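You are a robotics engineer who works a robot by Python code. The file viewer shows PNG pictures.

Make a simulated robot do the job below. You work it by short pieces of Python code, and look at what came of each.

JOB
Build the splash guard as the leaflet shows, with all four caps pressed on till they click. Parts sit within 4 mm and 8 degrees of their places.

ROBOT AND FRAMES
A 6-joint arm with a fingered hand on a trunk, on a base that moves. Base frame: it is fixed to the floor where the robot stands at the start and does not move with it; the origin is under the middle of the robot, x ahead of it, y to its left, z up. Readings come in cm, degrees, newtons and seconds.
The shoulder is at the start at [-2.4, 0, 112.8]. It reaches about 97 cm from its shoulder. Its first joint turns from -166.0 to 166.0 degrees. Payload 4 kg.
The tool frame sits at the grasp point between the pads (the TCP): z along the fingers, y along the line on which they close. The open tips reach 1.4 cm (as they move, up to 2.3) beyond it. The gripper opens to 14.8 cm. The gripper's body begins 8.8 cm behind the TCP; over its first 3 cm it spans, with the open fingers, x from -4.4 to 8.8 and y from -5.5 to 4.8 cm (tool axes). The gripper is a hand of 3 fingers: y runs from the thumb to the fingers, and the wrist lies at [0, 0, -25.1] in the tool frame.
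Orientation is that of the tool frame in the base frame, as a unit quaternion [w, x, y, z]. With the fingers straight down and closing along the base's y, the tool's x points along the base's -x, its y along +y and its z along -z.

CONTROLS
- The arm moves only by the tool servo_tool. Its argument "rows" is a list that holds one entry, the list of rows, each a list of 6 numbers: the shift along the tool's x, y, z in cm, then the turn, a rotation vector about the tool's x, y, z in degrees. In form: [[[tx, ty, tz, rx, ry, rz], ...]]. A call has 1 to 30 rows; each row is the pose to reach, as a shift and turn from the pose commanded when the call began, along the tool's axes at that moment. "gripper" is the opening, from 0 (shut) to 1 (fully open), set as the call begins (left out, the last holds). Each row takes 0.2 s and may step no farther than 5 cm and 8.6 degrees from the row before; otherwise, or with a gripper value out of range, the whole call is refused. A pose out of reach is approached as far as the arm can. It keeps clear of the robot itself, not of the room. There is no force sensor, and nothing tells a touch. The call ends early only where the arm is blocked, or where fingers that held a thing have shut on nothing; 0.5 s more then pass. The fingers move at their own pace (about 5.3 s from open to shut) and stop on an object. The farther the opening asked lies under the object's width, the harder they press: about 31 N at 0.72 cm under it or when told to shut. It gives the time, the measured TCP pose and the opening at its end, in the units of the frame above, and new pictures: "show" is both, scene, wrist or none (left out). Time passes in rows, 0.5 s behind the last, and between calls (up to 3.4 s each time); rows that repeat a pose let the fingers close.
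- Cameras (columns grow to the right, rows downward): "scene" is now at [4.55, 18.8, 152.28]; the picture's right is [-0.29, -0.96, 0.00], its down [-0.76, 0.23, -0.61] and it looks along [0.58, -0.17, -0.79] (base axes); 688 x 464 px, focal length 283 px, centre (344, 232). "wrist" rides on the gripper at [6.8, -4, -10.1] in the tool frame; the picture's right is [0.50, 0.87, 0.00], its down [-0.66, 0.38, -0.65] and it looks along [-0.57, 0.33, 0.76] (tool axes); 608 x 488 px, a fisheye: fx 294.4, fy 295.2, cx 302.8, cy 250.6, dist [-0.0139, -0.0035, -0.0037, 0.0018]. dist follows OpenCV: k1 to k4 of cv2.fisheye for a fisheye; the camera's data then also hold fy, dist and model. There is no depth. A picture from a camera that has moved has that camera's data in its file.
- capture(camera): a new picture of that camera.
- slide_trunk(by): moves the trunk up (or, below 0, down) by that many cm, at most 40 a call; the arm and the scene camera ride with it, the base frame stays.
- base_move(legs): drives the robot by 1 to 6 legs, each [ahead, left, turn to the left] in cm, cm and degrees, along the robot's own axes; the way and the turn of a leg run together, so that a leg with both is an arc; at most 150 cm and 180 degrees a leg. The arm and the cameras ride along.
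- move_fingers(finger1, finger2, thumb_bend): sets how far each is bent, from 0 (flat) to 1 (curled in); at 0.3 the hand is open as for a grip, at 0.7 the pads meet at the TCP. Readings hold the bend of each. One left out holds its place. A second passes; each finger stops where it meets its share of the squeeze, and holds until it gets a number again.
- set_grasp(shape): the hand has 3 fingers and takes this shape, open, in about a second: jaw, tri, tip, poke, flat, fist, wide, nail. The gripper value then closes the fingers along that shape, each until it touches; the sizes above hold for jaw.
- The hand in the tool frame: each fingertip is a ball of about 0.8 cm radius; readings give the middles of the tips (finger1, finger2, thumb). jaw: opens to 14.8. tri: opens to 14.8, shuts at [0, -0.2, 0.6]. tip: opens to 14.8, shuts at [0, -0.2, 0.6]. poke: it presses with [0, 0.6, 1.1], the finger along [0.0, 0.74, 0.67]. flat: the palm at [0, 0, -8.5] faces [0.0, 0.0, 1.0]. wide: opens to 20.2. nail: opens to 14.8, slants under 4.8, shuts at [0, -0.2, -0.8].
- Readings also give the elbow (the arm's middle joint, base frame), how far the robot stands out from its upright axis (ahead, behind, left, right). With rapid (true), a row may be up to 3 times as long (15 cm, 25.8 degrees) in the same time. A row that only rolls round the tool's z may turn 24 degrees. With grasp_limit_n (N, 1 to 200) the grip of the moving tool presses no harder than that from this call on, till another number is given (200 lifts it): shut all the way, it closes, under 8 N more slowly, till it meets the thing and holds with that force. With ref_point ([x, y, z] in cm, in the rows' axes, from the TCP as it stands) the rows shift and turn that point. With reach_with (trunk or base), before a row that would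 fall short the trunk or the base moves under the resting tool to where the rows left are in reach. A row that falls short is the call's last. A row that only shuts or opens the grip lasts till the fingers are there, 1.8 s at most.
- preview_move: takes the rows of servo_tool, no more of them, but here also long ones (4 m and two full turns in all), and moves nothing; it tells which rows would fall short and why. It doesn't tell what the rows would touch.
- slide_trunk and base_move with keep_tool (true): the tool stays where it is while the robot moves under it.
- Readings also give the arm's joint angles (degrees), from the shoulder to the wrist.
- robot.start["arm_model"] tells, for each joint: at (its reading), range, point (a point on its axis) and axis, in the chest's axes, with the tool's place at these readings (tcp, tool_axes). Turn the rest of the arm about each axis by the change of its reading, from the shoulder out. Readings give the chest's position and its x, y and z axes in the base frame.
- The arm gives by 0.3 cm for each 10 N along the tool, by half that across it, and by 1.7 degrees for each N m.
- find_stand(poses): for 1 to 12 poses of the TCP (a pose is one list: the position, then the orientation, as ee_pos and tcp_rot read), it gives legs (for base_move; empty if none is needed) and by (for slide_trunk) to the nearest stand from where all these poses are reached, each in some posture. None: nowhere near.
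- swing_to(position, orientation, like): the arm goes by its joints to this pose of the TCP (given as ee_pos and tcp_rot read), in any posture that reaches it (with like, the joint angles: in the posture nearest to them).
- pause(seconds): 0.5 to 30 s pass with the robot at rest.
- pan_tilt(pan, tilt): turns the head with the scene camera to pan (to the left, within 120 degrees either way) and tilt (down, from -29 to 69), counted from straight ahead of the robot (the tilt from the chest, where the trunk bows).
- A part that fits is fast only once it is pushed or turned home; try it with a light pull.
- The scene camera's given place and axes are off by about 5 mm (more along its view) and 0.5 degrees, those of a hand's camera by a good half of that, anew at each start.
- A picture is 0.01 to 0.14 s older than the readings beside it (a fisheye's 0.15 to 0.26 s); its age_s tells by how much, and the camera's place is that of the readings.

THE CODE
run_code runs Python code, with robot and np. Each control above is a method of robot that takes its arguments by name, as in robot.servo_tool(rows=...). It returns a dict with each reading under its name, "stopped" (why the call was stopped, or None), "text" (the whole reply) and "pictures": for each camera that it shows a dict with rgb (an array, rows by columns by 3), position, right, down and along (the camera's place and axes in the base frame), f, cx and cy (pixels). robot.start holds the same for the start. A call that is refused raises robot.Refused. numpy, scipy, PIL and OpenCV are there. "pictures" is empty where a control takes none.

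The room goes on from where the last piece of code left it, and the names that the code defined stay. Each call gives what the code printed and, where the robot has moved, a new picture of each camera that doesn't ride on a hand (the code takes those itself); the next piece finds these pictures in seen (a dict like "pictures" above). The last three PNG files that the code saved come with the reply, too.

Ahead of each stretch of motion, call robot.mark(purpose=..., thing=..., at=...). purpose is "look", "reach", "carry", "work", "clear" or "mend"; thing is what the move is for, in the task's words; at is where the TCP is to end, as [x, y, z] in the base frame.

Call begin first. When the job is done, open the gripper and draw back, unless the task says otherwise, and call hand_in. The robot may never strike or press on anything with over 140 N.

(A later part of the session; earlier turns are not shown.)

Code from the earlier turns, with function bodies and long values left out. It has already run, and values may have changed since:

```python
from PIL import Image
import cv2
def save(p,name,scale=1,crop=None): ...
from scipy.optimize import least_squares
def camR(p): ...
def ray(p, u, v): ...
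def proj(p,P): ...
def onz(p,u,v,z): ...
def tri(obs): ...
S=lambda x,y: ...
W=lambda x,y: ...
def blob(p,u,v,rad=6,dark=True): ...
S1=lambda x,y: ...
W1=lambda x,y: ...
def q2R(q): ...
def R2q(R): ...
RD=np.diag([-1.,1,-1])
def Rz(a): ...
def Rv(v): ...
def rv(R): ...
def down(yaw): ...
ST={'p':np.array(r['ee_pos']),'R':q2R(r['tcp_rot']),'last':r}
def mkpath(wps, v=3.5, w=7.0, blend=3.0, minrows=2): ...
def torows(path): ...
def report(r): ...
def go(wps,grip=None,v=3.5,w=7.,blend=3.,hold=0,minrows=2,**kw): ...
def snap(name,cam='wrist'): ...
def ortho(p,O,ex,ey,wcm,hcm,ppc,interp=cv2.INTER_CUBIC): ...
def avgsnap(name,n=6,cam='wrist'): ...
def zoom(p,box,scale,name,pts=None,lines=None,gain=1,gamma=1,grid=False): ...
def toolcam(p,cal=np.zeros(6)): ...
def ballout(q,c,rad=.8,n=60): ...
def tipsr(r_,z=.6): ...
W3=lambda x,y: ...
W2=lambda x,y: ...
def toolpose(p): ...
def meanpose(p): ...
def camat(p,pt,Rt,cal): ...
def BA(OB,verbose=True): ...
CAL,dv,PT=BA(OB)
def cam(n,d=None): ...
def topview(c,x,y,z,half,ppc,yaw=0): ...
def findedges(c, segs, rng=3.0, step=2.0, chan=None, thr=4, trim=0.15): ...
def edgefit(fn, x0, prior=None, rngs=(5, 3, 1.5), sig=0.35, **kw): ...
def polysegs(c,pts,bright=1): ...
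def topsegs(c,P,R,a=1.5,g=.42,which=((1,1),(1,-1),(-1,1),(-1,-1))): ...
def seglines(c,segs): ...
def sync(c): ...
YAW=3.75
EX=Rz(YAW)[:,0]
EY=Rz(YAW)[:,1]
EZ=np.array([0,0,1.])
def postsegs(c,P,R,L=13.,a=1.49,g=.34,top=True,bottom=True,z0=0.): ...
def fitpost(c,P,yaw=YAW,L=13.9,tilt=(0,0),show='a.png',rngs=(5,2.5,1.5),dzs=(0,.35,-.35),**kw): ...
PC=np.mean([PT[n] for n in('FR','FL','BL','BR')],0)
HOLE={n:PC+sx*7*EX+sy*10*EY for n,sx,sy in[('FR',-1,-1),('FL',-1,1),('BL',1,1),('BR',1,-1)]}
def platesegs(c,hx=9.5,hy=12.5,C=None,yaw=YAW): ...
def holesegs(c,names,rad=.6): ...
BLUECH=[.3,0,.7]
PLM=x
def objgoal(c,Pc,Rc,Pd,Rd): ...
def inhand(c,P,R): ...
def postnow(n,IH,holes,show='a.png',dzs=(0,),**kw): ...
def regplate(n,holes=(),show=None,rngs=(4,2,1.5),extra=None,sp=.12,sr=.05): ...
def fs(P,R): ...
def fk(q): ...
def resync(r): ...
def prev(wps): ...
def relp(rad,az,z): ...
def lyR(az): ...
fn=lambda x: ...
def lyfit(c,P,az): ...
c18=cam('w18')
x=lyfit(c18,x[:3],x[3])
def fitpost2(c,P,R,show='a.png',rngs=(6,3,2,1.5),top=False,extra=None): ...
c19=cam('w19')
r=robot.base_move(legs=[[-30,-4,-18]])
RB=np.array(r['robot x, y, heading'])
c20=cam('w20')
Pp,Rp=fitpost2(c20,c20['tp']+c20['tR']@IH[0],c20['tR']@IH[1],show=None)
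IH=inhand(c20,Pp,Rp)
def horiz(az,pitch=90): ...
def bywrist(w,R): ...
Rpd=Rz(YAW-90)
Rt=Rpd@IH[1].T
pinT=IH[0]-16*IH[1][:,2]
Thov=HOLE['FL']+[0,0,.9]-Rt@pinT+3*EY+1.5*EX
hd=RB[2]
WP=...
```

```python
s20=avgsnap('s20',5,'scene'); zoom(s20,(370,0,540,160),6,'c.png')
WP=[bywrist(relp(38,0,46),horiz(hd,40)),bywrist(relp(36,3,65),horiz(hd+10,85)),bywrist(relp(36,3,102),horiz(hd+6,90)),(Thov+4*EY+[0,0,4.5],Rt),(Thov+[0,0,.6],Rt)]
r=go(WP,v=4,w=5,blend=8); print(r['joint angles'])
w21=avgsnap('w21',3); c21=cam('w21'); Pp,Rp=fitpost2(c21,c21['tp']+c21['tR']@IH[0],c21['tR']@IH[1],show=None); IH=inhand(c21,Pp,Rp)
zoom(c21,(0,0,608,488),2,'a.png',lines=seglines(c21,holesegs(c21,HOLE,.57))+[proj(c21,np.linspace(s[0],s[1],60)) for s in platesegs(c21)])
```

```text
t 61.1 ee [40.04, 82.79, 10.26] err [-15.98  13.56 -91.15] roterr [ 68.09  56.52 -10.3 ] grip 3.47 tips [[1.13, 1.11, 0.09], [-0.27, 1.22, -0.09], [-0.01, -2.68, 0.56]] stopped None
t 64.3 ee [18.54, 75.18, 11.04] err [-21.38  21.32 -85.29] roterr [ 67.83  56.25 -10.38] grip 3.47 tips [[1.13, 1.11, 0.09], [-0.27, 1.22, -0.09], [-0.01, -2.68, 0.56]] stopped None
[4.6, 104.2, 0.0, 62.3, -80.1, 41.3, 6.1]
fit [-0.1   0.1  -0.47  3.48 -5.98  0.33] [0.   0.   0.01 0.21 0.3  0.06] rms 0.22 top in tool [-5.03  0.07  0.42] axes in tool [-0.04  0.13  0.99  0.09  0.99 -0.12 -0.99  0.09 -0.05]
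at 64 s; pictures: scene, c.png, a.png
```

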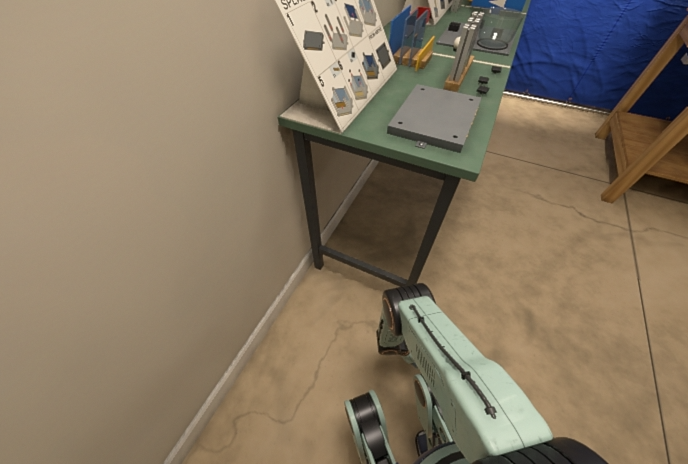

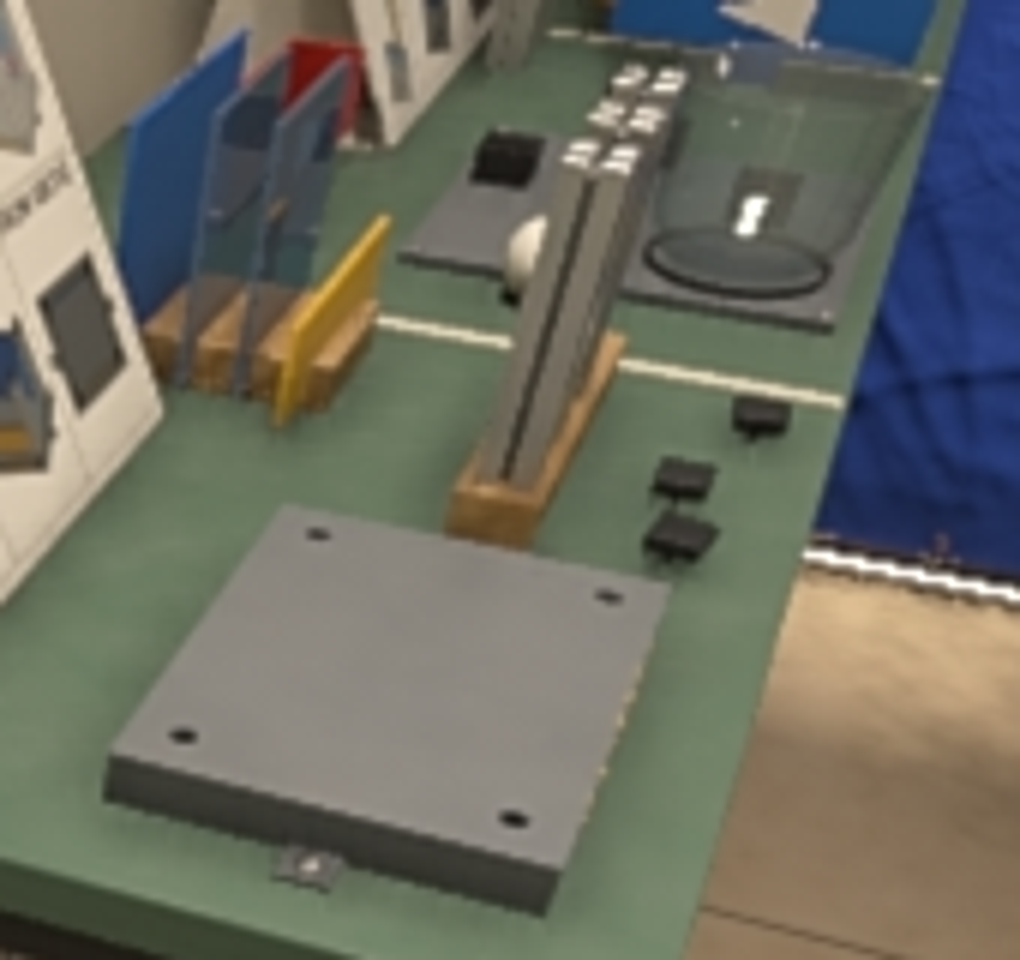

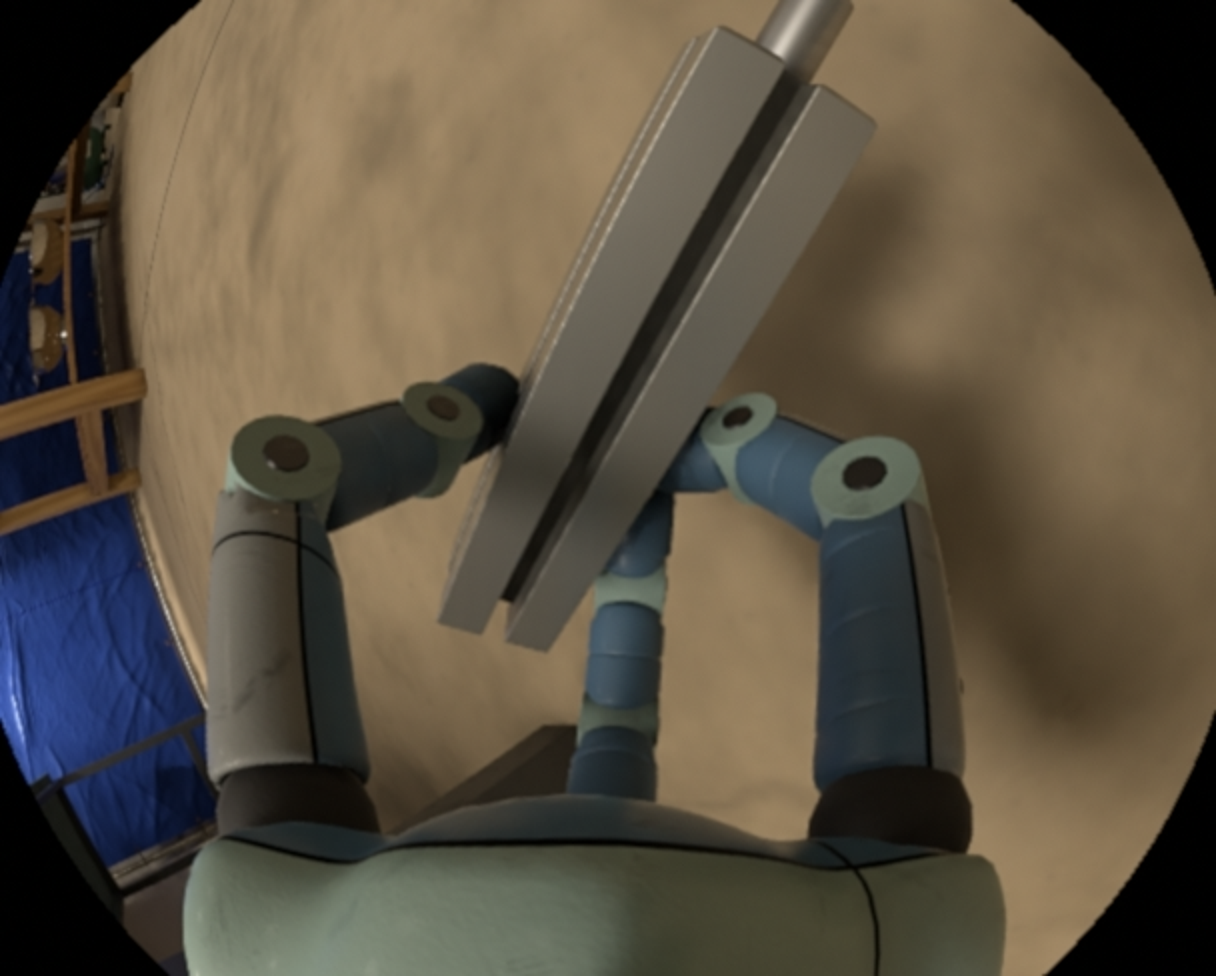

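```python
print(r['text']); resync(r)
class Short(Exception): pass
def runpath(path,grip=None,tol=1.8,**kw):
    while path:
        ch,path=path[:30],path[30:]
        a=dict(rows=[torows(ch)],**kw)
        if grip is not None: a['gripper']=float(grip)
        r=robot.servo_tool(**a)
        ST['p'],ST['R']=ch[-1]; ST['last']=r; report(r)
        if r['stopped'] or 'short' in r['text'] or np.linalg.norm(r['ee_pos']-ST['p'])>tol or np.linalg.norm(rv(q2R(r['tcp_rot'])@ST['R'].T))>4:
            print(r['text']); resync(r); raise Short()
    return r
def go(wps,grip=None,v=3.5,w=7.,blend=3.,hold=0,minrows=2,**kw):
    path=mkpath(wps,v,w,blend,minrows); path+= [path[-1]]*hold
    return runpath(path,grip,**kw)
def chest(): r=ST['last']; return np.array(r['chest position']),np.array(r['chest axes']).T
def fkb(q):
    CP,CR=chest(); p,R,pts=fk(q); U,_,Vt=np.linalg.svd(CR@R); return CP+CR@p,U@Vt,CP+pts@CR.T
def ik(p,R,q0):
    def f(q):
        a,b,_=fkb(q); return np.r_[a-p,rv(b@R.T)*.5,(q-q0)*1e-3]
    s=least_squares(f,np.array(q0,float)); return s.x,np.linalg.norm(s.fun[:6])
def jpath(path,every=3):
    q=np.array(ST['last']['joint angles'],float); Q=[q]
    for i,(p,R) in enumerate(path):
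        q,e=ik(p,R,q); Q.append(q)
        if i%every==0 or i==len(path)-1: print(i,p,q[[0,1,3,4,5,6]].round(0),round(e,2))
    print('max step',np.abs(np.diff(Q,axis=0)).max(0))
hd=RB[2]
Rt=Rpd@IH[1].T; pinT=IH[0]-16*IH[1][:,2]
WP=[bywrist(relp(37,25,42),horiz(hd-15,50)),bywrist(relp(37,32,62),horiz(hd-8,85)),bywrist(relp(39,28,102),horiz(hd-15,90))]
path=mkpath(WP,3.5,4.5,8); jpath(path); print(len(path)); print(robot.preview_move(rows=[torows(path[:30])])['text'])
```

```text
time_s: 64.3
ee_pos: [18.54, 75.18, 11.04]
tcp_rot: [-0.16, 0.493, 0.791, -0.325]
grip_width: 3.47
shape: jaw
bend: [0.68, 0.72, 0.59]
fingertips: [[1.13, 1.11, 0.09], [-0.27, 1.22, -0.09], [-0.01, -2.68, 0.56]]
joint angles: [4.6, 104.2, 0.0, 62.3, -80.1, 41.3, 6.1]
elbow: [31.12, 87.19, 64.39]
joints allow a turn about the tool's z of: [160.0, -180.0]
trunk travel left (down, up): [-0.2, 31.5]
robot x, y, heading: [11.23, 109.79, -43.8]
stands out: [39.2, 30.7, 35.1, 26.0]
chest position: [8.42, 112.73, 85.88]
chest axes: [[0.7017, -0.6698, -0.2426], [0.6905, 0.7233, 0.0], [0.1755, -0.1676, 0.9701]]
head pan, tilt: [-16.7, 52.6]
0 [19.86 75.4  11.56] [  4. 102.  65. -83.  40.  10.] 0.0
3 [27.77 76.7  14.67] [  -2.   94.   78. -103.   37.   36.] 0.0
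6 [35.68 78.   17.78] [  -8.   89.   86. -121.   40.   59.] 0.0
9 [43.59 79.3  20.89] [ -13.   85.   89. -133.   45.   74.] 0.0
12 [51.45 80.6  24.06] [ -17.   84.   89. -141.   52.   84.] 0.0
15 [56.78 81.48 30.2 ] [ -20.   80.   93. -146.   62.   90.] 0.0
18 [59.05 81.87 39.96] [ -23.   71.  103. -145.   74.   90.] 0.0
21 [61.04 82.21 50.05] [ -26.   62.  111. -144.   84.   89.] 0.0
24 [62.55 82.23 60.16] [ -27.   53.  117. -145.   91.   87.] 0.0
27 [62.67 81.33 70.35] [ -28.   38.  124. -142.   86.   81.] 0.0
30 [62.39 80.15 80.56] [ -29.   23.  127. -139.   78.   73.] 0.0
33 [62.12 78.97 90.77] [ -30.   10.  125. -134.   69.   62.] 0.0
36 [ 61.85  77.83 100.64] [ -30.   -0.  120. -128.   62.   48.] 0.0
37 [ 61.81  77.67 102.  ] [ -31.   -1.  118. -126.   61.   46.] 0.0
max step [1.98 5.14 0.   5.14 6.71 4.02 8.83]
38
every row is in reach
fingertips at the last pose, as now bent (base frame): [[63.5, 80.9, 76.1], [63.6, 81.0, 77.4], [60.7, 78.3, 77.2]]
at 64 s; pictures: scene
```

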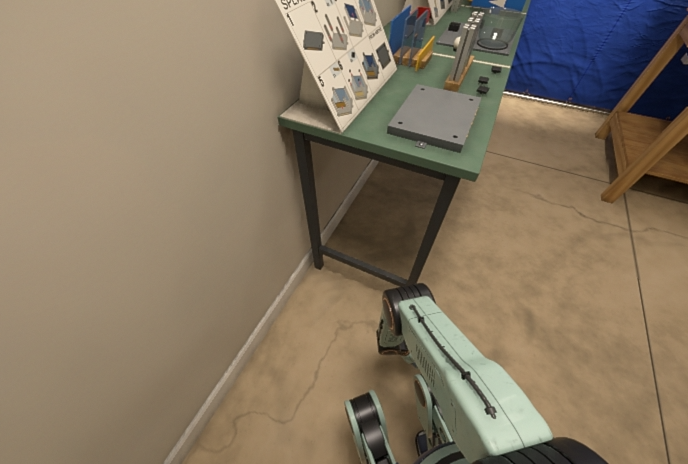

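```python
Thov=HOLE['FL']+[0,0,1.6]-Rt@pinT+3*EY
WP=[bywrist(relp(38,14,44),horiz(hd-24,50)),bywrist(relp(37,20,62),horiz(hd-20,85)),bywrist(relp(38,19,102),horiz(hd-22,90)),(Thov+4*EY+[0,0,4],Rt),(Thov,Rt)]
path=mkpath(WP,3.8,4.5,8); jpath(path,5); t=robot.preview_move(rows=[torows(path[:30])])['text']; print(t)
t2=robot.preview_move(rows=[torows(path[1::2])])['text']; print(t2)
assert t.startswith('every') and t2.startswith('every')
r=runpath(path); print(r['joint angles'])
w21=avgsnap('w21',3); c21=cam('w21'); Pp,Rp=fitpost2(c21,c21['tp']+c21['tR']@IH[0],c21['tR']@IH[1],show=None); IH=inhand(c21,Pp,Rp)
zoom(c21,(0,0,608,488),2,'a.png',lines=seglines(c21,holesegs(c21,HOLE,.57))+[proj(c21,np.linspace(s[0],s[1],60)) for s in platesegs(c21)])
```

```text
0 [19.77 75.1  11.67] [  4. 102.  65. -83.  40.  10.] 0.0
5 [32.06 74.32 17.94] [  -3.   89.   84. -116.   38.   52.] 0.0
10 [44.35 73.53 24.21] [  -8.   82.   90. -138.   47.   80.] 0.0
15 [52.66 72.91 35.69] [ -13.   73.   98. -145.   65.   91.] 0.0
20 [55.36 72.5  54.47] [ -16.   57.  114. -143.   85.   90.] 0.0
25 [56.14 71.92 73.37] [ -18.   33.  126. -141.   83.   81.] 0.0
30 [56.09 71.26 92.34] [ -20.    6.  126. -134.   66.   63.] 0.0
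35 [ 48.96  65.88 101.45] [ -13.   -4.  121. -124.   59.   51.] 0.0
40 [38.13 55.12 97.66] [   3.    3.  117. -121.   57.   57.] 0.0
41 [38.2  54.05 96.59] [   4.    5.  116. -122.   57.   59.] 0.0
max step [3.64 5.74 0.   5.06 6.76 4.67 8.79]
every row is in reach
fingertips at the last pose, as now bent (base frame): [[57.2, 71.5, 87.5], [57.3, 71.6, 88.8], [53.9, 69.6, 88.6]]
every row is in reach
fingertips at the last pose, as now bent (base frame): [[39.4, 53.7, 95.6], [39.4, 53.7, 96.9], [35.5, 53.5, 96.4]]
t 70.8 ee [56.14, 71.31, 88.56] err [ 0.04 -0.08  0.01] roterr [-0.06 -0.03 -0.24] grip 3.47 tips [[1.13, 1.11, 0.09], [-0.27, 1.22, -0.09], [-0.01, -2.68, 0.56]] stopped None
t 73.6 ee [38.1, 53.68, 96.85] err [-0.1  -0.37  0.26] roterr [ 0.16  0.08 -0.02] grip 3.47 tips [[1.13, 1.11, 0.09], [-0.27, 1.22, -0.09], [-0.01, -2.68, 0.56]] stopped None
[4.5, 4.9, 0.0, 115.2, -122.3, 56.7, 58.3]
fit [-0.28  0.45  0.08  0.53  0.35 -7.08] [0.01 0.01 0.   0.08 0.02 0.2 ] rms 0.19 top in tool [-5.12 -0.19  0.05] axes in tool [-0.04  0.    1.    0.09  1.    0.   -0.99  0.09 -0.04]
at 74 s; pictures: scene, a.png
```

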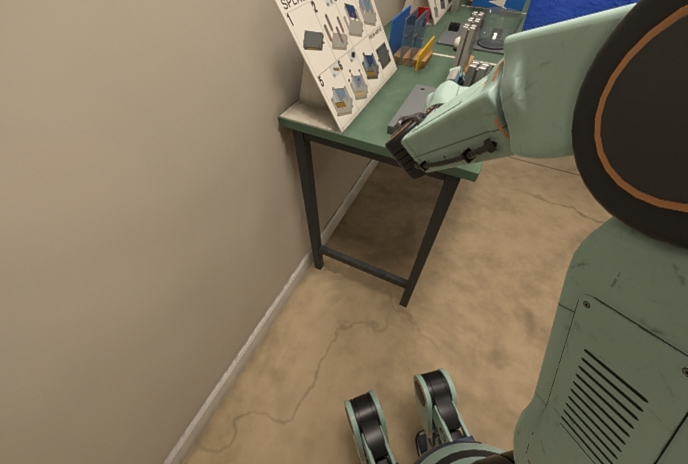

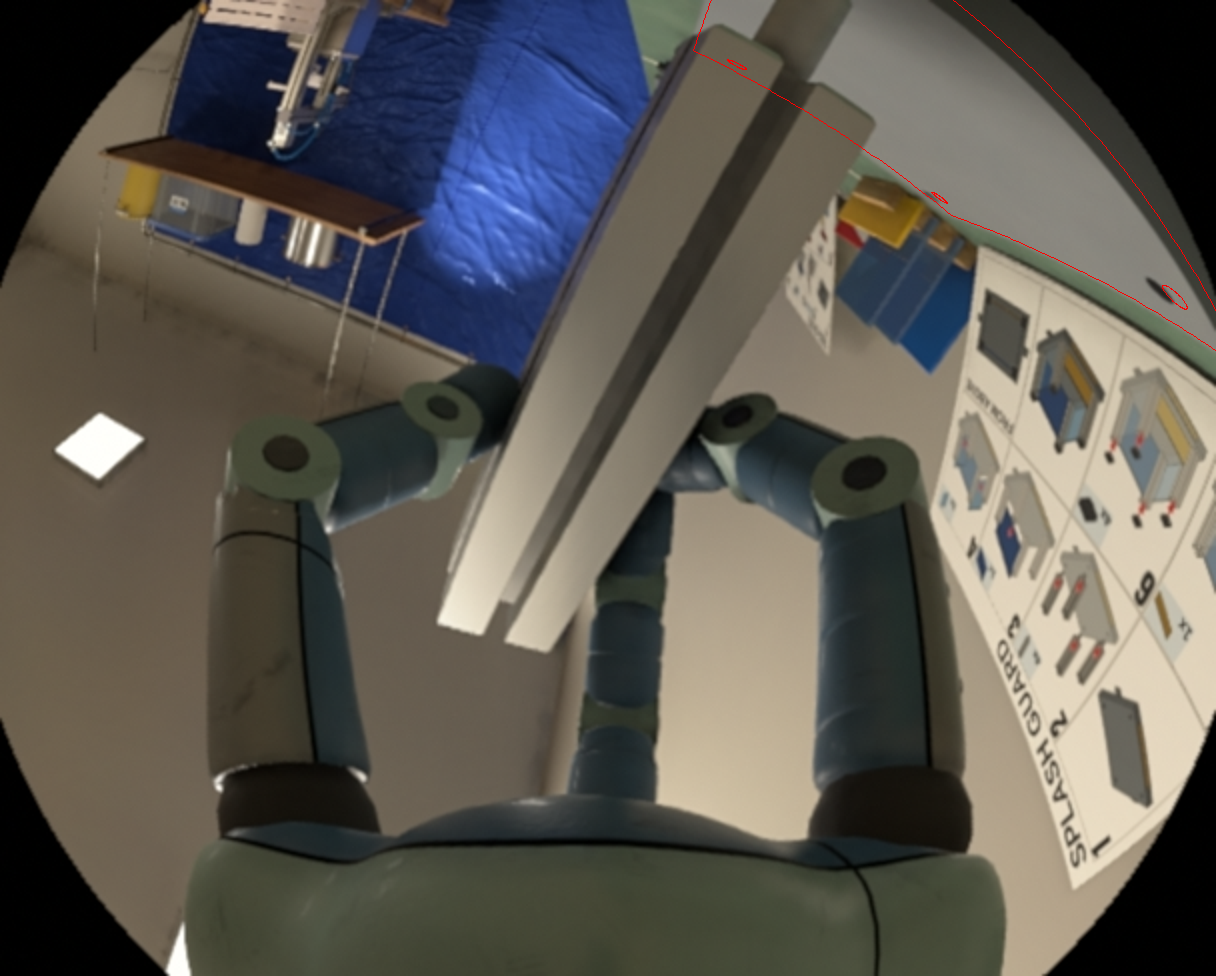

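```python
LV={}
for n,hs in[('w0',list(HOLE)),('w1',list(HOLE)),('w2',list(HOLE)),('w6',['BR','FL']),('w9',['BR','FL']),('w13',['BR','FL','BL'])]: LV[n]=regplate(n,hs)
LA=np.array([64.2,59.85,82.0]); lex=-EY; ley=-(np.sin(np.radians(29))*EX+np.cos(np.radians(29))*EZ)
LO=LA-30*ley; PPC=16
def lrect(c): return ortho(c,LO,lex,ley,42,30,PPC).astype('f4').mean(2)
def lmatch(T,I,a,b,h=1.6,sr=1.5,blur=1.2):
    x,y,h,s=int(a*PPC),int(b*PPC),int(h*PPC),int(sr*PPC)
    Tp=cv2.copyMakeBorder(T,60,60,60,60,cv2.BORDER_REPLICATE);Ip=cv2.copyMakeBorder(I,60,60,60,60,cv2.BORDER_REPLICATE);x+=60;y+=60
    m=cv2.matchTemplate(Ip[y-h-s:y+h+s,x-h-s:x+h+s],Tp[y-h:y+h,x-h:x+h],cv2.TM_CCOEFF_NORMED)
    j,i=np.unravel_index(m.argmax(),m.shape)
    if not(0<i<2*s and 0<j<2*s): return 0,0,0
    f=lambda l,c,r:.5*(l-r)/(l-2*c+r)
    return m[j,i],(x-60+i-s+f(*m[j,i-1:i+2]))/PPC,(y-60+j-s+f(*m[j-1:j+2,i]))/PPC
FE=[(21.8,4.4),(29.5,4.5),(27.4,5.3),(31.8,4.5),(14.7,7.3),(14.7,10),(19.2,9),(19.2,11.6),(17,10.5),(17,13.2),(12.5,11.4),(25.2,7.3),(29.2,8.6),(28.6,11),(25.4,10),(19.4,17.8),(14.7,20.4),(19.2,22.2),(17,23.8),(24.8,19.6),(22.4,21.2),(29.5,21.2),(22.4,24.6),(27.3,26.5),(30,25.2),(32.7,21.5),(39.5,21.5),(32.7,26.2),(39.5,26.2),(33,17.3),(36.5,17.3),(39.5,17.3),(1.8,17.6),(11.5,17.6),(9.2,17.8),(3,24),(5.8,25.2),(12.5,22.2),(1.8,4.4),(2,10),(7,12.4),(33.8,10)]
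def nofinger(c,uv):
    u,v=uv
    return not(v>395 or v<6 or np.hypot(u-303,v-251)>318 or u<5 or u>603 or (v>135 and 65<u<235) or (v>135 and 365<u<530) or (v>170 and 235<=u<=365 and (c['rd']['grip_width']<5 or (v>280 and 270<u<330))))
for it in range(2):
    RI={n:cv2.GaussianBlur(lrect(c),(0,0),1.3) for n,c in LV.items()}; FT=[]
    for a,b in FE:
        a=int(a*PPC)/PPC;b=int(b*PPC)/PPC; P=LO+a*lex+b*ley
        vis=[n for n in('w13','w6','w2','w0','w1','w9') if all(nofinger(LV[n],q) for q in proj(LV[n],[P+1.3*(i*lex+j*ley) for i in(-1,1) for j in(-1,1)]))]
        if not vis: continue
        ob=[(vis[0],proj(LV[vis[0]],P)[0])]
        for n in vis[1:]:
            s,a2,b2=lmatch(RI[vis[0]],RI[n],a,b)
            if s>.9: ob.append((n,proj(LV[n],LO+a2*lex+b2*ley)[0]))
        FT.append((a,b,ob))
    def pl(x): R=Rv(lex*x[1]+ley*x[2]); Cn=LO+21*lex+15*ley+x[0]*np.cross(lex,ley); return Cn-21*R@lex-15*R@ley,R@lex,R@ley
    def f(x):
        O,e1,e2=pl(x); ab=x[3:].reshape(-1,2)
        return np.concatenate([proj(LV[n],O+ab[i,0]*e1+ab[i,1]*e2)[0]-uv for i,(_,_,ob) in enumerate(FT) for n,uv in ob])
    s=least_squares(f,np.r_[0,0,0,np.array([t[:2] for t in FT]).ravel()],loss='soft_l1',f_scale=.3); print(len(FT),s.x[:3],np.sqrt(np.mean(s.fun**2)),len(s.fun))
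    LO,lex,ley=pl(s.x)
print(LO,lex.round(4).tolist(),ley.round(4).tolist())
RI={n:cv2.GaussianBlur(lrect(c),(0,0),1.3) for n,c in LV.items()}
Image.fromarray(ortho(c21,LO,lex,ley,42,30,24)).save('a.png')
```

```text
reg [-0.   -0.06 -0.05 -0.01 -0.02  0.  ] rms 0.15 n 246 tcp [ 32.73  28.38 114.03]
reg [ 0.01 -0.08  0.04  0.03  0.    0.  ] rms 0.16 n 246 tcp [ 36.82  59.23 114.08]
reg [ 0.02  0.06 -0.08  0.07  0.01 -0.01] rms 0.21 n 300 tcp [ 43.94  38.06 104.13]
reg [ 0.14 -0.01  0.06  0.01 -0.02  0.  ] rms 0.21 n 193 tcp [52.01 50.8  98.19]
reg [ 0.06 -0.09  0.02  0.01 -0.02  0.03] rms 0.23 n 193 tcp [51.87 50.35 94.36]
reg [ 0.17 -0.02 -0.11  0.06 -0.03  0.04] rms 0.24 n 246 tcp [51.88 50.36 93.89]
25 [ 0.07 -0.72 -0.4 ] 0.031149620430706376 64
25 [-0.02 -0.05 -0.13] 0.03069032864396604 64
[ 78.77  60.8  108.21] [0.0733, -0.9973, -0.0045] [-0.4954, -0.0325, -0.868]
at 74 s; pictures: a.png
```

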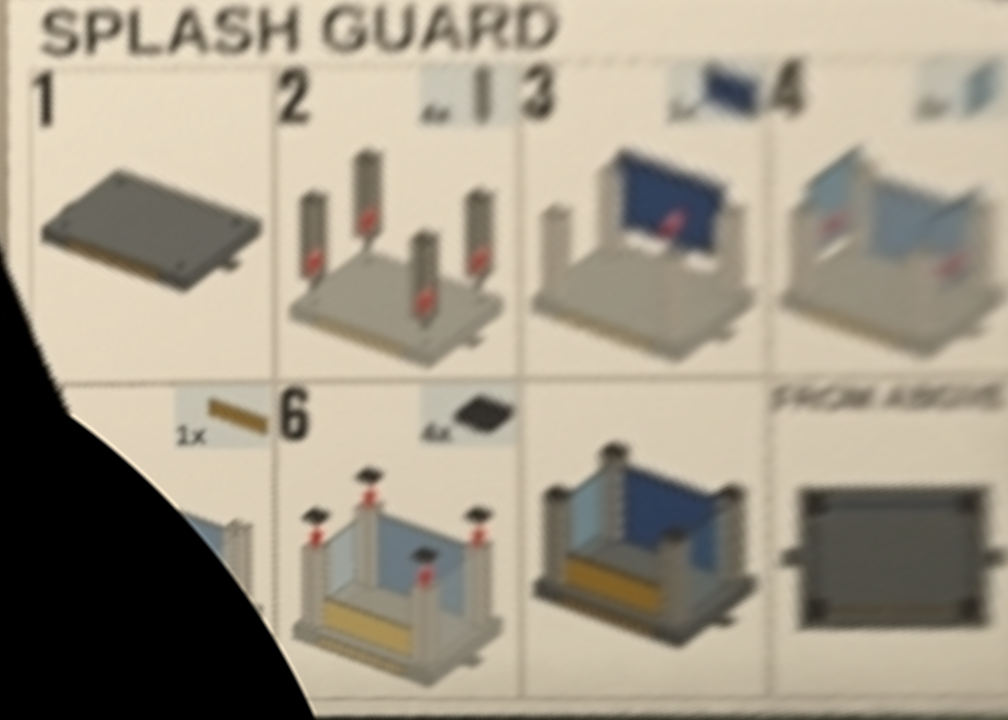

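```python
PPC=16
FE2=[(1.8,4),(12.2,4),(22.4,3.9),(32.8,3.8),(18.4,4.8),(30.3,3.8),(15.3,7),(15.3,9.5),(20,8.6),(20,11.2),(17.7,10.2),(17.7,12.8),(13,11),(13,8.6),(26,6.8),(30,8.2),(29.5,10.4),(26,9.4),(20.1,17.2),(15.4,20.2),(20,21.9),(17.7,23.6),(13.2,21.9),(25.4,19.2),(23.2,20.8),(30.2,20.8),(23,24.4),(28.2,26.2),(30.8,24.9),(33.8,21),(40.5,21),(33.8,25.6),(40.5,25.6),(34,16.6),(37.5,16.6),(12.2,17.2),(9.6,17.4),(2.5,9.6),(7.7,11.5),(5,7.7),(10.2,9.6),(34.6,9.4)]
def leaffeat(c):
    T=cv2.GaussianBlur(lrect(c),(0,0),1.3); out=[]
    for a,b in FE2:
        a=int(a*PPC)/PPC;b=int(b*PPC)/PPC; ob=[]
        for n in LV:
            s,a2,b2=lmatch(T,RI[n],a,b,1.4,1.5)
            if s>.93: ob.append((n,proj(LV[n],LO+a2*lex+b2*ley)[0],a2-a,b2-b))
        if ob: out.append((a,b,proj(c,LO+a*lex+b*ley)[0],ob))
    return out
dv['w21']=np.zeros(6)
for it in range(2):
    c21=cam('w21'); FT=leaffeat(c21); print([len(t[3]) for t in FT])
    def f(x):
        O,e1,e2=pl(x); ab=x[9:].reshape(-1,2); c=cam('w21',x[3:9]); P=O+ab[:,:1]*e1+ab[:,1:]*e2
        return np.concatenate([proj(LV[o[0]],P[i])[0]-o[1] for i,t in enumerate(FT) for o in t[3]]+[(proj(c,P)-[t[2] for t in FT]).ravel(),x[3:9]/[1,1,1,.3,.3,.3]*.2])
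    s=least_squares(f,np.r_[0,0,0,dv['w21'],np.array([t[:2] for t in FT]).ravel()],loss='cauchy',f_scale=.4); print(len(FT),s.x[:9],np.median(np.abs(s.fun)),len(s.fun), np.sqrt(np.diag(np.linalg.inv(s.jac.T@s.jac)))[:9]*.2)
    LO,lex,ley=pl(s.x); dv['w21']=s.x[3:9]
    RI={n:cv2.GaussianBlur(lrect(c),(0,0),1.3) for n,c in LV.items()}
    FE2=[tuple(q) for q in s.x[9:].reshape(-1,2)]
print(LO,lex.round(4).tolist(),ley.round(4).tolist())
c21=cam('w21')
zoom(c21,(320,0,608,200),4,'a.png',lines=seglines(c21,holesegs(c21,HOLE,.57))+[proj(c21,np.linspace(s[0],s[1],60)) for s in platesegs(c21)])
```

```text
[2, 3, 1, 1, 3, 1, 2, 4, 5, 3, 2, 1, 3, 3, 4, 5, 5, 1, 5, 3, 2, 5, 5, 5, 5, 5, 6, 4, 2, 5, 5, 2, 3, 1, 2, 2, 2]
37 [ 0.12 -0.02  0.54  0.18  0.57 -0.17  0.09 -0.09  0.07] 0.058287830662024476 316 [0.02 0.1  0.1  0.04 0.06 0.08 0.06 0.11 0.09]
[1, 3, 1, 1, 2, 1, 2, 4, 5, 3, 2, 1, 3, 4, 3, 5, 5, 1, 5, 3, 2, 5, 5, 5, 5, 5, 6, 3, 3, 5, 6, 3, 3, 1, 2, 2, 2]
37 [ 0.01 -0.04  0.05  0.22  0.61 -0.15  0.05 -0.03  0.  ] 0.059075124219646113 316 [0.02 0.1  0.1  0.05 0.06 0.08 0.06 0.11 0.1 ]
[ 79.08  60.83 108.03] [0.0644, -0.9979, 0.0006] [-0.4963, -0.0326, -0.8675]
at 74 s; pictures: a.png
```

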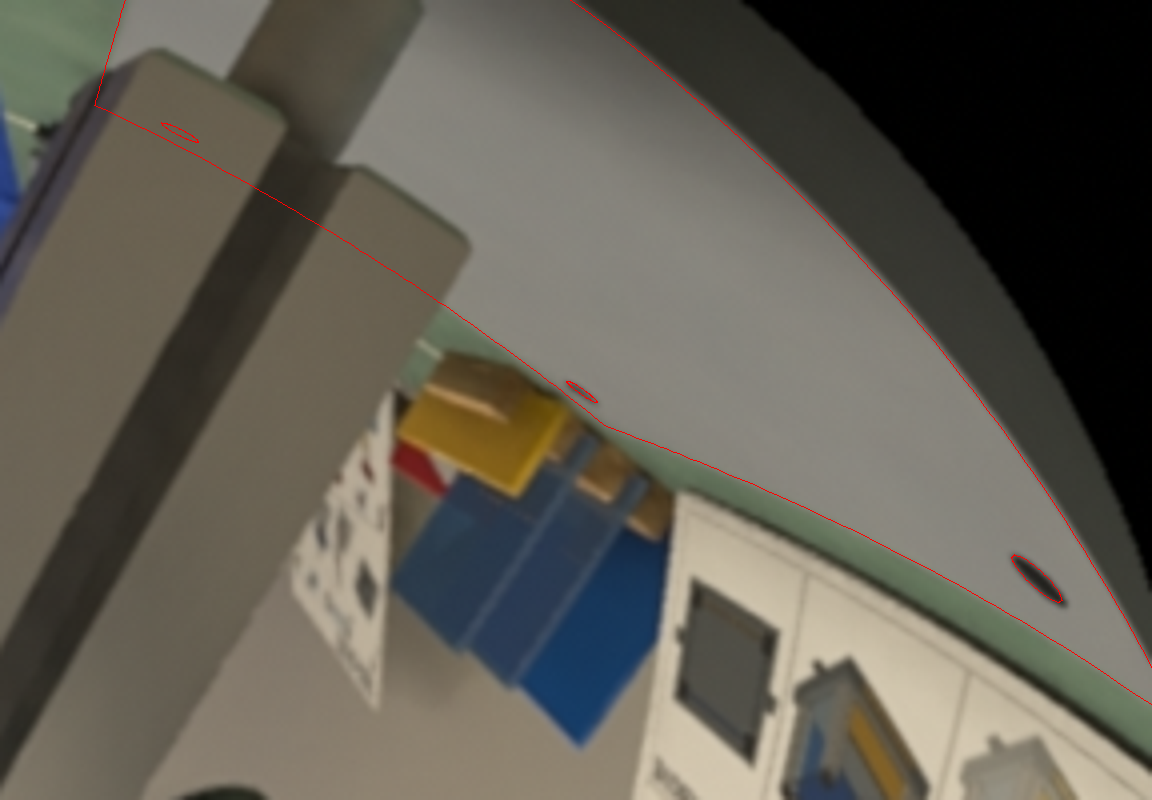

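```python
LT=cv2.GaussianBlur(lrect(c21),(0,0),1.3)
def leafobs(c):
    I=cv2.GaussianBlur(lrect(c),(0,0),1.3); P=[];U=[]
    for a,b in FE2:
        a=int(a*PPC)/PPC;b=int(b*PPC)/PPC; s,a2,b2=lmatch(LT,I,a,b,1.4,1.5)
        if s>.95: P.append(LO+a*lex+b*ley);U.append(proj(c,LO+a2*lex+b2*ley)[0])
    return np.array(P),np.array(U)
def regside(n,d0,holes=('BL','BR'),show=None):
    P,U=leafobs(cam(n,d0)); pr=lambda x:np.r_[(proj(cam(n,x),P)-U).ravel()/.25,(x-d0)/[.5,.5,.5,.1,.1,.1]]
    x0=least_squares(pr,d0,loss='cauchy').x
    def fn(x):
        c=cam(n,x); return [(c,[(a,b,0) for a,b,_ in platesegs(c,PLM[0]-.02,PLM[1]-.02,PC+[PLM[2],PLM[3],0],PLM[4])]+holesegs(c,holes,PLM[5]),BLUECH)]
    x,sd,rms,E=edgefit(fn,x0,prior=pr,rngs=(2,1.5),trim=.04,step=5,sig=.5); dv[n]=x; c=cam(n)
    print('leaf',len(P),x0,'joint',x,'sd',sd,'tcp',c['tp'])
    if show: zoom(c,(320,0,608,200),4,show,lines=seglines(c,holesegs(c,HOLE,.57))+[proj(c,np.linspace(s[0],s[1],60)) for s in platesegs(c)])
    return c
def sidesegs(c,P_,R_,pr=.52,b=0.,dep=.8,L=14):
    cl=R_.T@(c['position']-P_); n=np.array([-1.,0]); t=np.array([0,1.]); sg=np.sign(cl[1])
    T=lambda d,u,z:P_+R_@[*(n*d+t*u),z]; S_=[]
    for s in(1,-1): S_+=[(T(1.5,s*.3,b),T(1.5,s*1.5,b),0),(T(1.5,s*.3,-L-b),T(1.5,s*1.5,-L-b),0),(T(1.5,s*.3,0),T(1.5,s*.3,-L),0)]
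    S_+=[(T(1.5+b,-sg*(1.5+b),0),T(1.5+b,-sg*(1.5+b),-L),0),(T(-1.5,sg*(1.5+b),0),T(-1.5,sg*(1.5+b),-L),0),(T(1.5,sg*1.5,0),T(1.5,sg*1.5,-L),0),(T(1.5-dep,-sg*.3,-1),T(1.5-dep,-sg*.3,-L),0)]
    v=cl[:2]/np.linalg.norm(cl[:2]); w=np.array([-v[1],v[0]])
    for s in(1,-1): S_.append((P_+R_@[*(s*pr*w),-L-.3],P_+R_@[*(s*pr*w),-L-1.8],0))
    return S_
def fitside(c,P,R,show='a.png',rngs=(5,2.5,1.5),free=False):
    def pose(x): return np.array(P)+x[:3]+R[:,2]*(-7)+Rv(x[3:6])@R[:,2]*7,Rv(x[3:6])@R
    fn=lambda x:[(c,sidesegs(c,*pose(x),*x[6:]))]
    x0=np.r_[np.zeros(6),SIDEP]
    x,sd,rms,E=edgefit(fn,x0,prior=lambda x:(x-x0)/np.r_[2,2,2,5,5,5,np.ones(3)*(.1 if free else 1e-3)],rngs=rngs,thr=2,trim=.06)
    P_,R_=pose(x); pin=P_-16*R_[:,2]
    print('fit',x,'rms %.2f'%rms,'pin in tool',c['tR'].T@(pin-c['tp']),'top in tool',c['tR'].T@(P_-c['tp']),'\n  pin-hole',pin-HOLE['FL'],'rot',rv(R_@Rpd.T))
    if show: zoom(c,(190,0,470,340),3,show,lines=seglines(c,fn(x)[0][1]))
    return P_,R_,pin,x
SIDEP=np.array([.52,0,.8])
c21=regside('w21',dv['w21'])
Pp,Rp,pin,x=fitside(c21,c21['tp']+c21['tR']@IH[0],c21['tR']@IH[1],free=True)
```

```text
leaf 37 [ 0.22  0.61 -0.15  0.05 -0.03  0.  ] joint [ 0.14  0.55 -0.12  0.09  0.01  0.14] sd [0.02 0.02 0.01 0.03 0.02 0.03] tcp [38.3  54.24 96.76]
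fit [ 0.08 -0.05 -0.02  0.05 -0.03  2.58  0.5  -0.01  0.01] rms 0.21 pin in tool [10.82 -1.64  0.69] top in tool [-5.09 -0.12  0.1 ] 
  pin-hole [-0.38  3.72  1.83] rot [ 0.8   0.5  -4.33]
at 74 s; pictures: a.png
```

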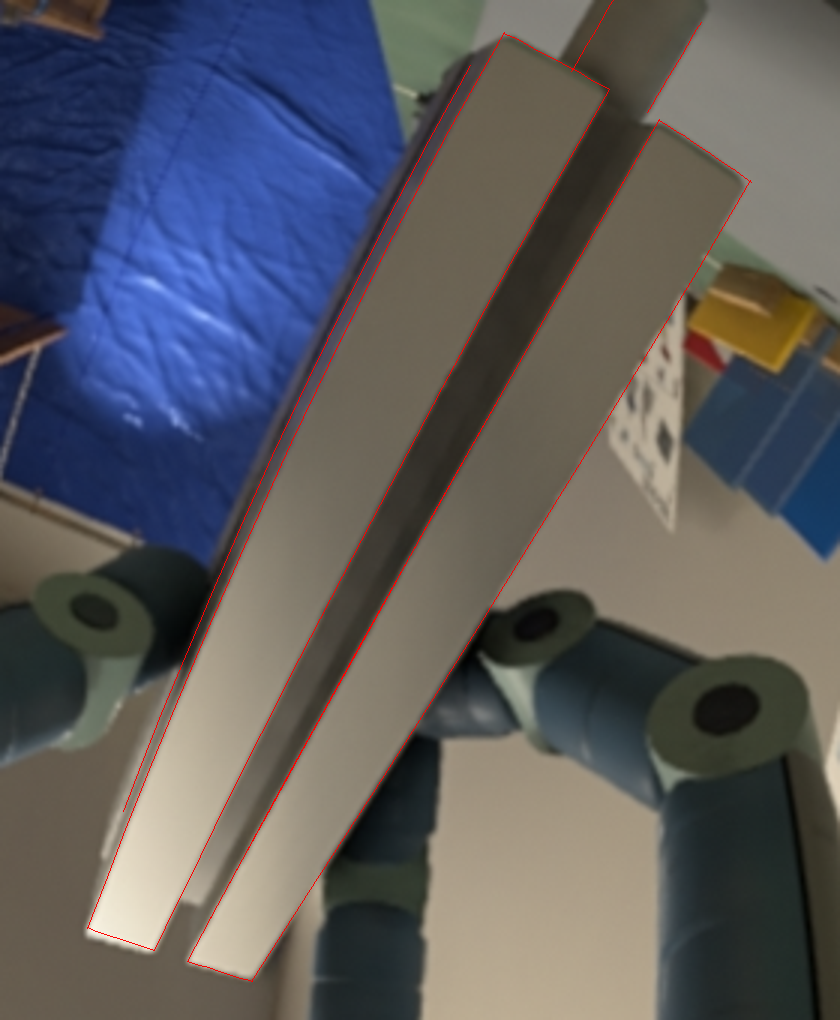

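```python
SIDEP=np.array([.54,0,.8])
for ro in(-3,-5,-7):
    P_,R_,pin,x=fitside(c21,Pp+Rp[:,1]*np.radians(ro)*1.5,Rp@Rz(ro),free=True,rngs=(2.5,2,1.5),show=f'a{-ro}.png' if ro==-5 else None)
    if ro==-5: keep=(P_,R_,x)
```

```text
fit [ 0.03  0.03  0.02 -0.25 -0.07  1.21  0.66 -0.    0.89] rms 0.20 pin in tool [10.8  -1.68  0.7 ] top in tool [-5.11 -0.18  0.04] 
  pin-hole [-0.42  3.71  1.85] rot [ 0.53  0.44 -6.12]
fit [0.02 0.05 0.03 0.21 0.02 1.27 0.6  0.01 0.78] rms 0.20 pin in tool [10.78 -1.75  0.61] top in tool [-5.13 -0.22  0.08] 
  pin-hole [-0.49  3.81  1.87] rot [ 0.98  0.59 -8.06]
fit [ 0.08  0.05  0.03  0.23 -0.01  3.26  0.6   0.01  0.78] rms 0.21 pin in tool [10.78 -1.75  0.61] top in tool [-5.13 -0.22  0.08] 
  pin-hole [-0.49  3.81  1.87] rot [ 0.98  0.59 -8.07]
at 74 s; pictures: a5.png
```

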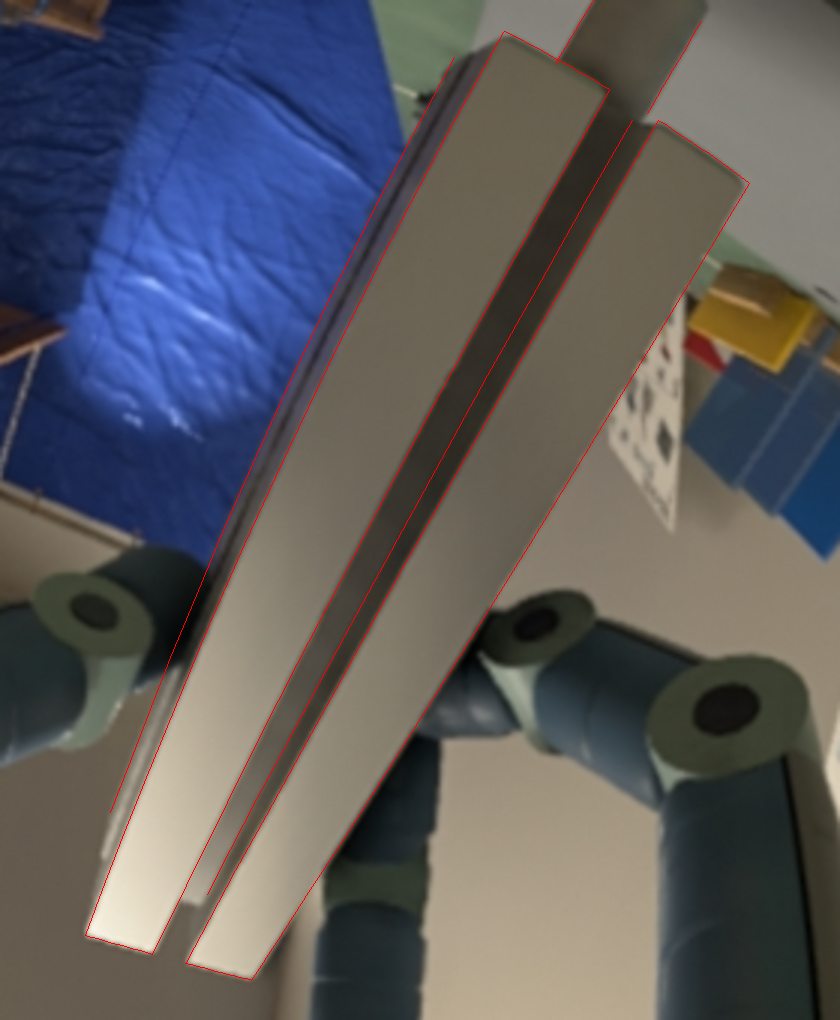

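```python
Pp,Rp,x=keep; SIDEP=np.array([.6,.01,.79]); IH=inhand(c21,Pp,Rp)
def regside(n,d0,holes=('BL','BR'),show=None):
    P,U=leafobs(cam(n,d0)); pr=lambda x:np.r_[(proj(cam(n,x),P)-U).ravel()/.25,(x-d0*[1,1,1,0,0,0])/[.5,.5,.5,.1,.1,.1]]
    x0=least_squares(pr,d0,loss='cauchy').x
    Q=lambda a,b:PC+a*EX+b*EY
    SG=[(Q(-3,12.5),Q(8,12.5),0),(Q(9.5,11),Q(9.5,-12),0),(Q(9,-12.5),Q(4,-12.5),0),(Q(-9.5,-9),Q(-9.5,-3),0)]
    def fn(x):
        c=cam(n,x); return [(c,SG+holesegs(c,holes,PLM[5]),BLUECH)]
    x,sd,rms,E=edgefit(fn,x0,prior=pr,rngs=(2,1.5),trim=.04,step=8,sig=.6); dv[n]=x; c=cam(n)
    print('leaf',len(P),x0,'joint',x,'sd',sd,'tcp',c['tp'])
    if show: zoom(c,(320,0,608,200),4,show,lines=seglines(c,holesegs(c,HOLE,.6))+[proj(c,np.linspace(s[0],s[1],60)) for s in SG])
    return c
c21=regside('w21',dv['w21']); Pp=c21['tp']+c21['tR']@IH[0]; Rp=c21['tR']@IH[1]; pin=Pp-16*Rp[:,2]
r=go([objgoal(c21,pin,Rp,HOLE['FL']+[0,0,.45],Rpd)],v=1,w=2)
def sidenow(n,prevn,show='a.png'):
    global IH
    avgsnap(n,4); c=regside(n,dv[prevn],show='b.png' if show else None); P,R,pin,x=fitside(c,c['tp']+c['tR']@IH[0],c['tR']@IH[1],show=show,rngs=(3,2,1.5)); IH=inhand(c,P,R); return c,P,R,pin
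c22,Pp,Rp,pin=sidenow('w22','w21')
```

```text
leaf 37 [ 0.22  0.61 -0.15  0.05 -0.02  0.  ] joint [ 0.17  0.56 -0.13  0.07  0.01  0.11] sd [0.02 0.03 0.02 0.03 0.03 0.04] tcp [38.32 54.26 96.76]
t 75.1 ee [38.55, 50.43, 95.51] err [ 0.02 -0.1   0.33] roterr [0.1  0.21 0.15] grip 3.47 tips [[1.13, 1.11, 0.09], [-0.28, 1.24, 0.11], [-0.01, -2.68, 0.56]] stopped None
leaf 35 [ 0.21  0.34 -0.54 -0.   -0.02 -0.73] joint [ 0.14  0.23 -0.54  0.01 -0.01 -0.52] sd [0.02 0.02 0.01 0.03 0.03 0.04] tcp [38.64 50.73 94.94]
fit [-0.    0.08  0.05  2.92  0.27 -0.39  0.6   0.01  0.79] rms 0.19 pin in tool [10.74 -1.75  0.06] top in tool [-5.19 -0.21  0.35] 
  pin-hole [-0.07  0.55  0.11] rot [ 2.91  0.34 -0.97]
at 75 s; pictures: scene, b.png, a.png
```

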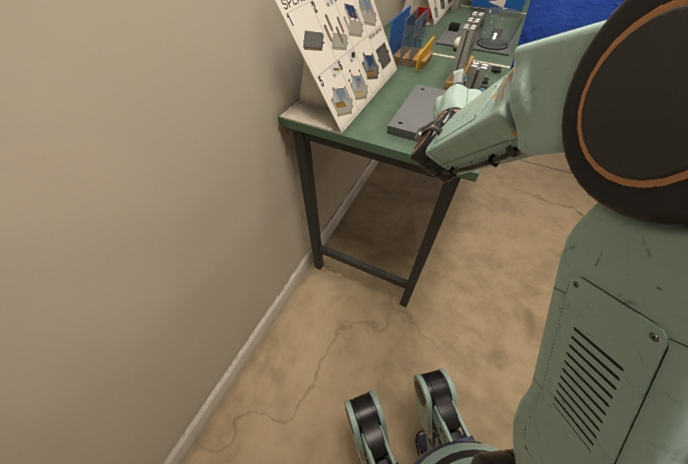

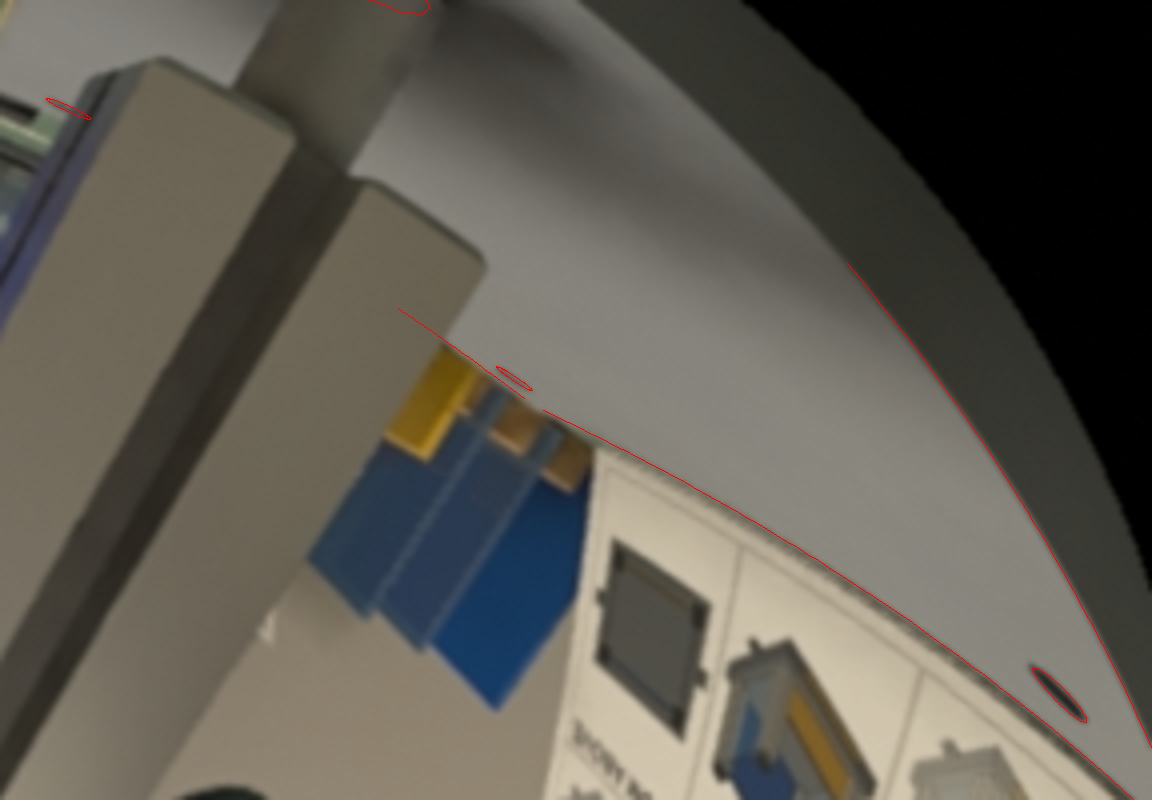

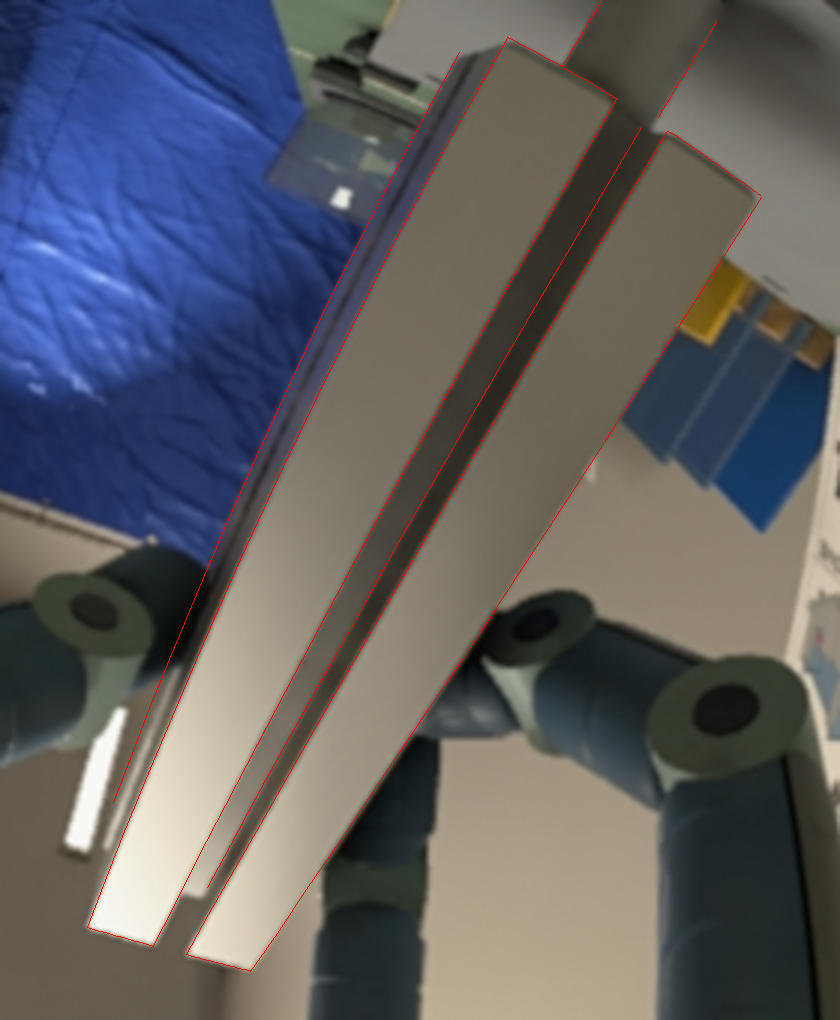

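```python
def regside(n,d0,holes=('BL','BR'),show=None):
    P,U=leafobs(cam(n,d0)); pr=lambda x:np.r_[(proj(cam(n,x),P)-U).ravel()/.25,(x-d0*[1,1,1,0,0,0])/[.7,.7,.7,.5,.5,.5]]
    x0=least_squares(pr,d0,loss='cauchy').x
    Q=lambda a,b:PC+a*EX+b*EY
    SG=[(Q(-3,12.5),Q(8,12.5),0),(Q(9.5,11),Q(9.5,-12),0),(Q(9,-12.5),Q(6.5,-12.5),0),(Q(-9.5,-11),Q(-9.5,-5),0)]
    def fn(x):
        c=cam(n,x); return [(c,SG+holesegs(c,holes,PLM[5]),BLUECH)]
    x,sd,rms,E=edgefit(fn,x0,prior=pr,rngs=(2,1.5),trim=.04,step=8,sig=.6); dv[n]=x; c=cam(n)
    print('leaf',len(P),x0,'joint',x,'sd',sd,'tcp',c['tp'])
    if show: zoom(c,(320,0,608,200),4,show,lines=seglines(c,holesegs(c,HOLE,.6))+[proj(c,np.linspace(s[0],s[1],60)) for s in SG])
    return c
c22=regside('w22',dv['w22']); Pp=c22['tp']+c22['tR']@IH[0]; Rp=c22['tR']@IH[1]; pin=Pp-16*Rp[:,2]; print(pin-HOLE['FL'])
g=objgoal(c22,pin,Rp,HOLE['FL']+[0,0,.7],Rpd)
r=go([(ST['p']+[0,0,.9],None),g],v=.6,w=1.2,blend=.2)
c23,Pp,Rp,pin=sidenow('w23','w22')
```

```text
leaf 36 [ 0.21  0.35 -0.55 -0.   -0.03 -0.74] joint [ 0.17  0.3  -0.52  0.    0.03 -0.64] sd [0.02 0.02 0.01 0.03 0.03 0.04] tcp [38.67 50.8  94.96]
[-0.05  0.61  0.13]
t 76.6 ee [38.52, 50.42, 95.87] err [ 0.01 -0.05  0.12] roterr [ 0.17 -0.07 -0.21] grip 3.47 tips [[1.13, 1.11, 0.09], [-0.22, 1.21, 0.04], [-0.01, -2.68, 0.56]] stopped None
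leaf 37 [ 0.21  0.11 -0.54  0.31  0.12  0.13] joint [ 0.18  0.06 -0.5   0.33  0.19  0.22] sd [0.02 0.02 0.01 0.03 0.03 0.04] tcp [38.69 50.45 95.35]
fit [ 0.01 -0.03 -0.03 -0.8  -0.25 -0.07  0.6   0.01  0.79] rms 0.18 pin in tool [10.77 -1.72  0.23] top in tool [-5.16 -0.22  0.28] 
  pin-hole [ 0.09 -0.4   0.48] rot [-0.46 -0.29  0.5 ]
at 77 s; pictures: scene, b.png, a.png
```

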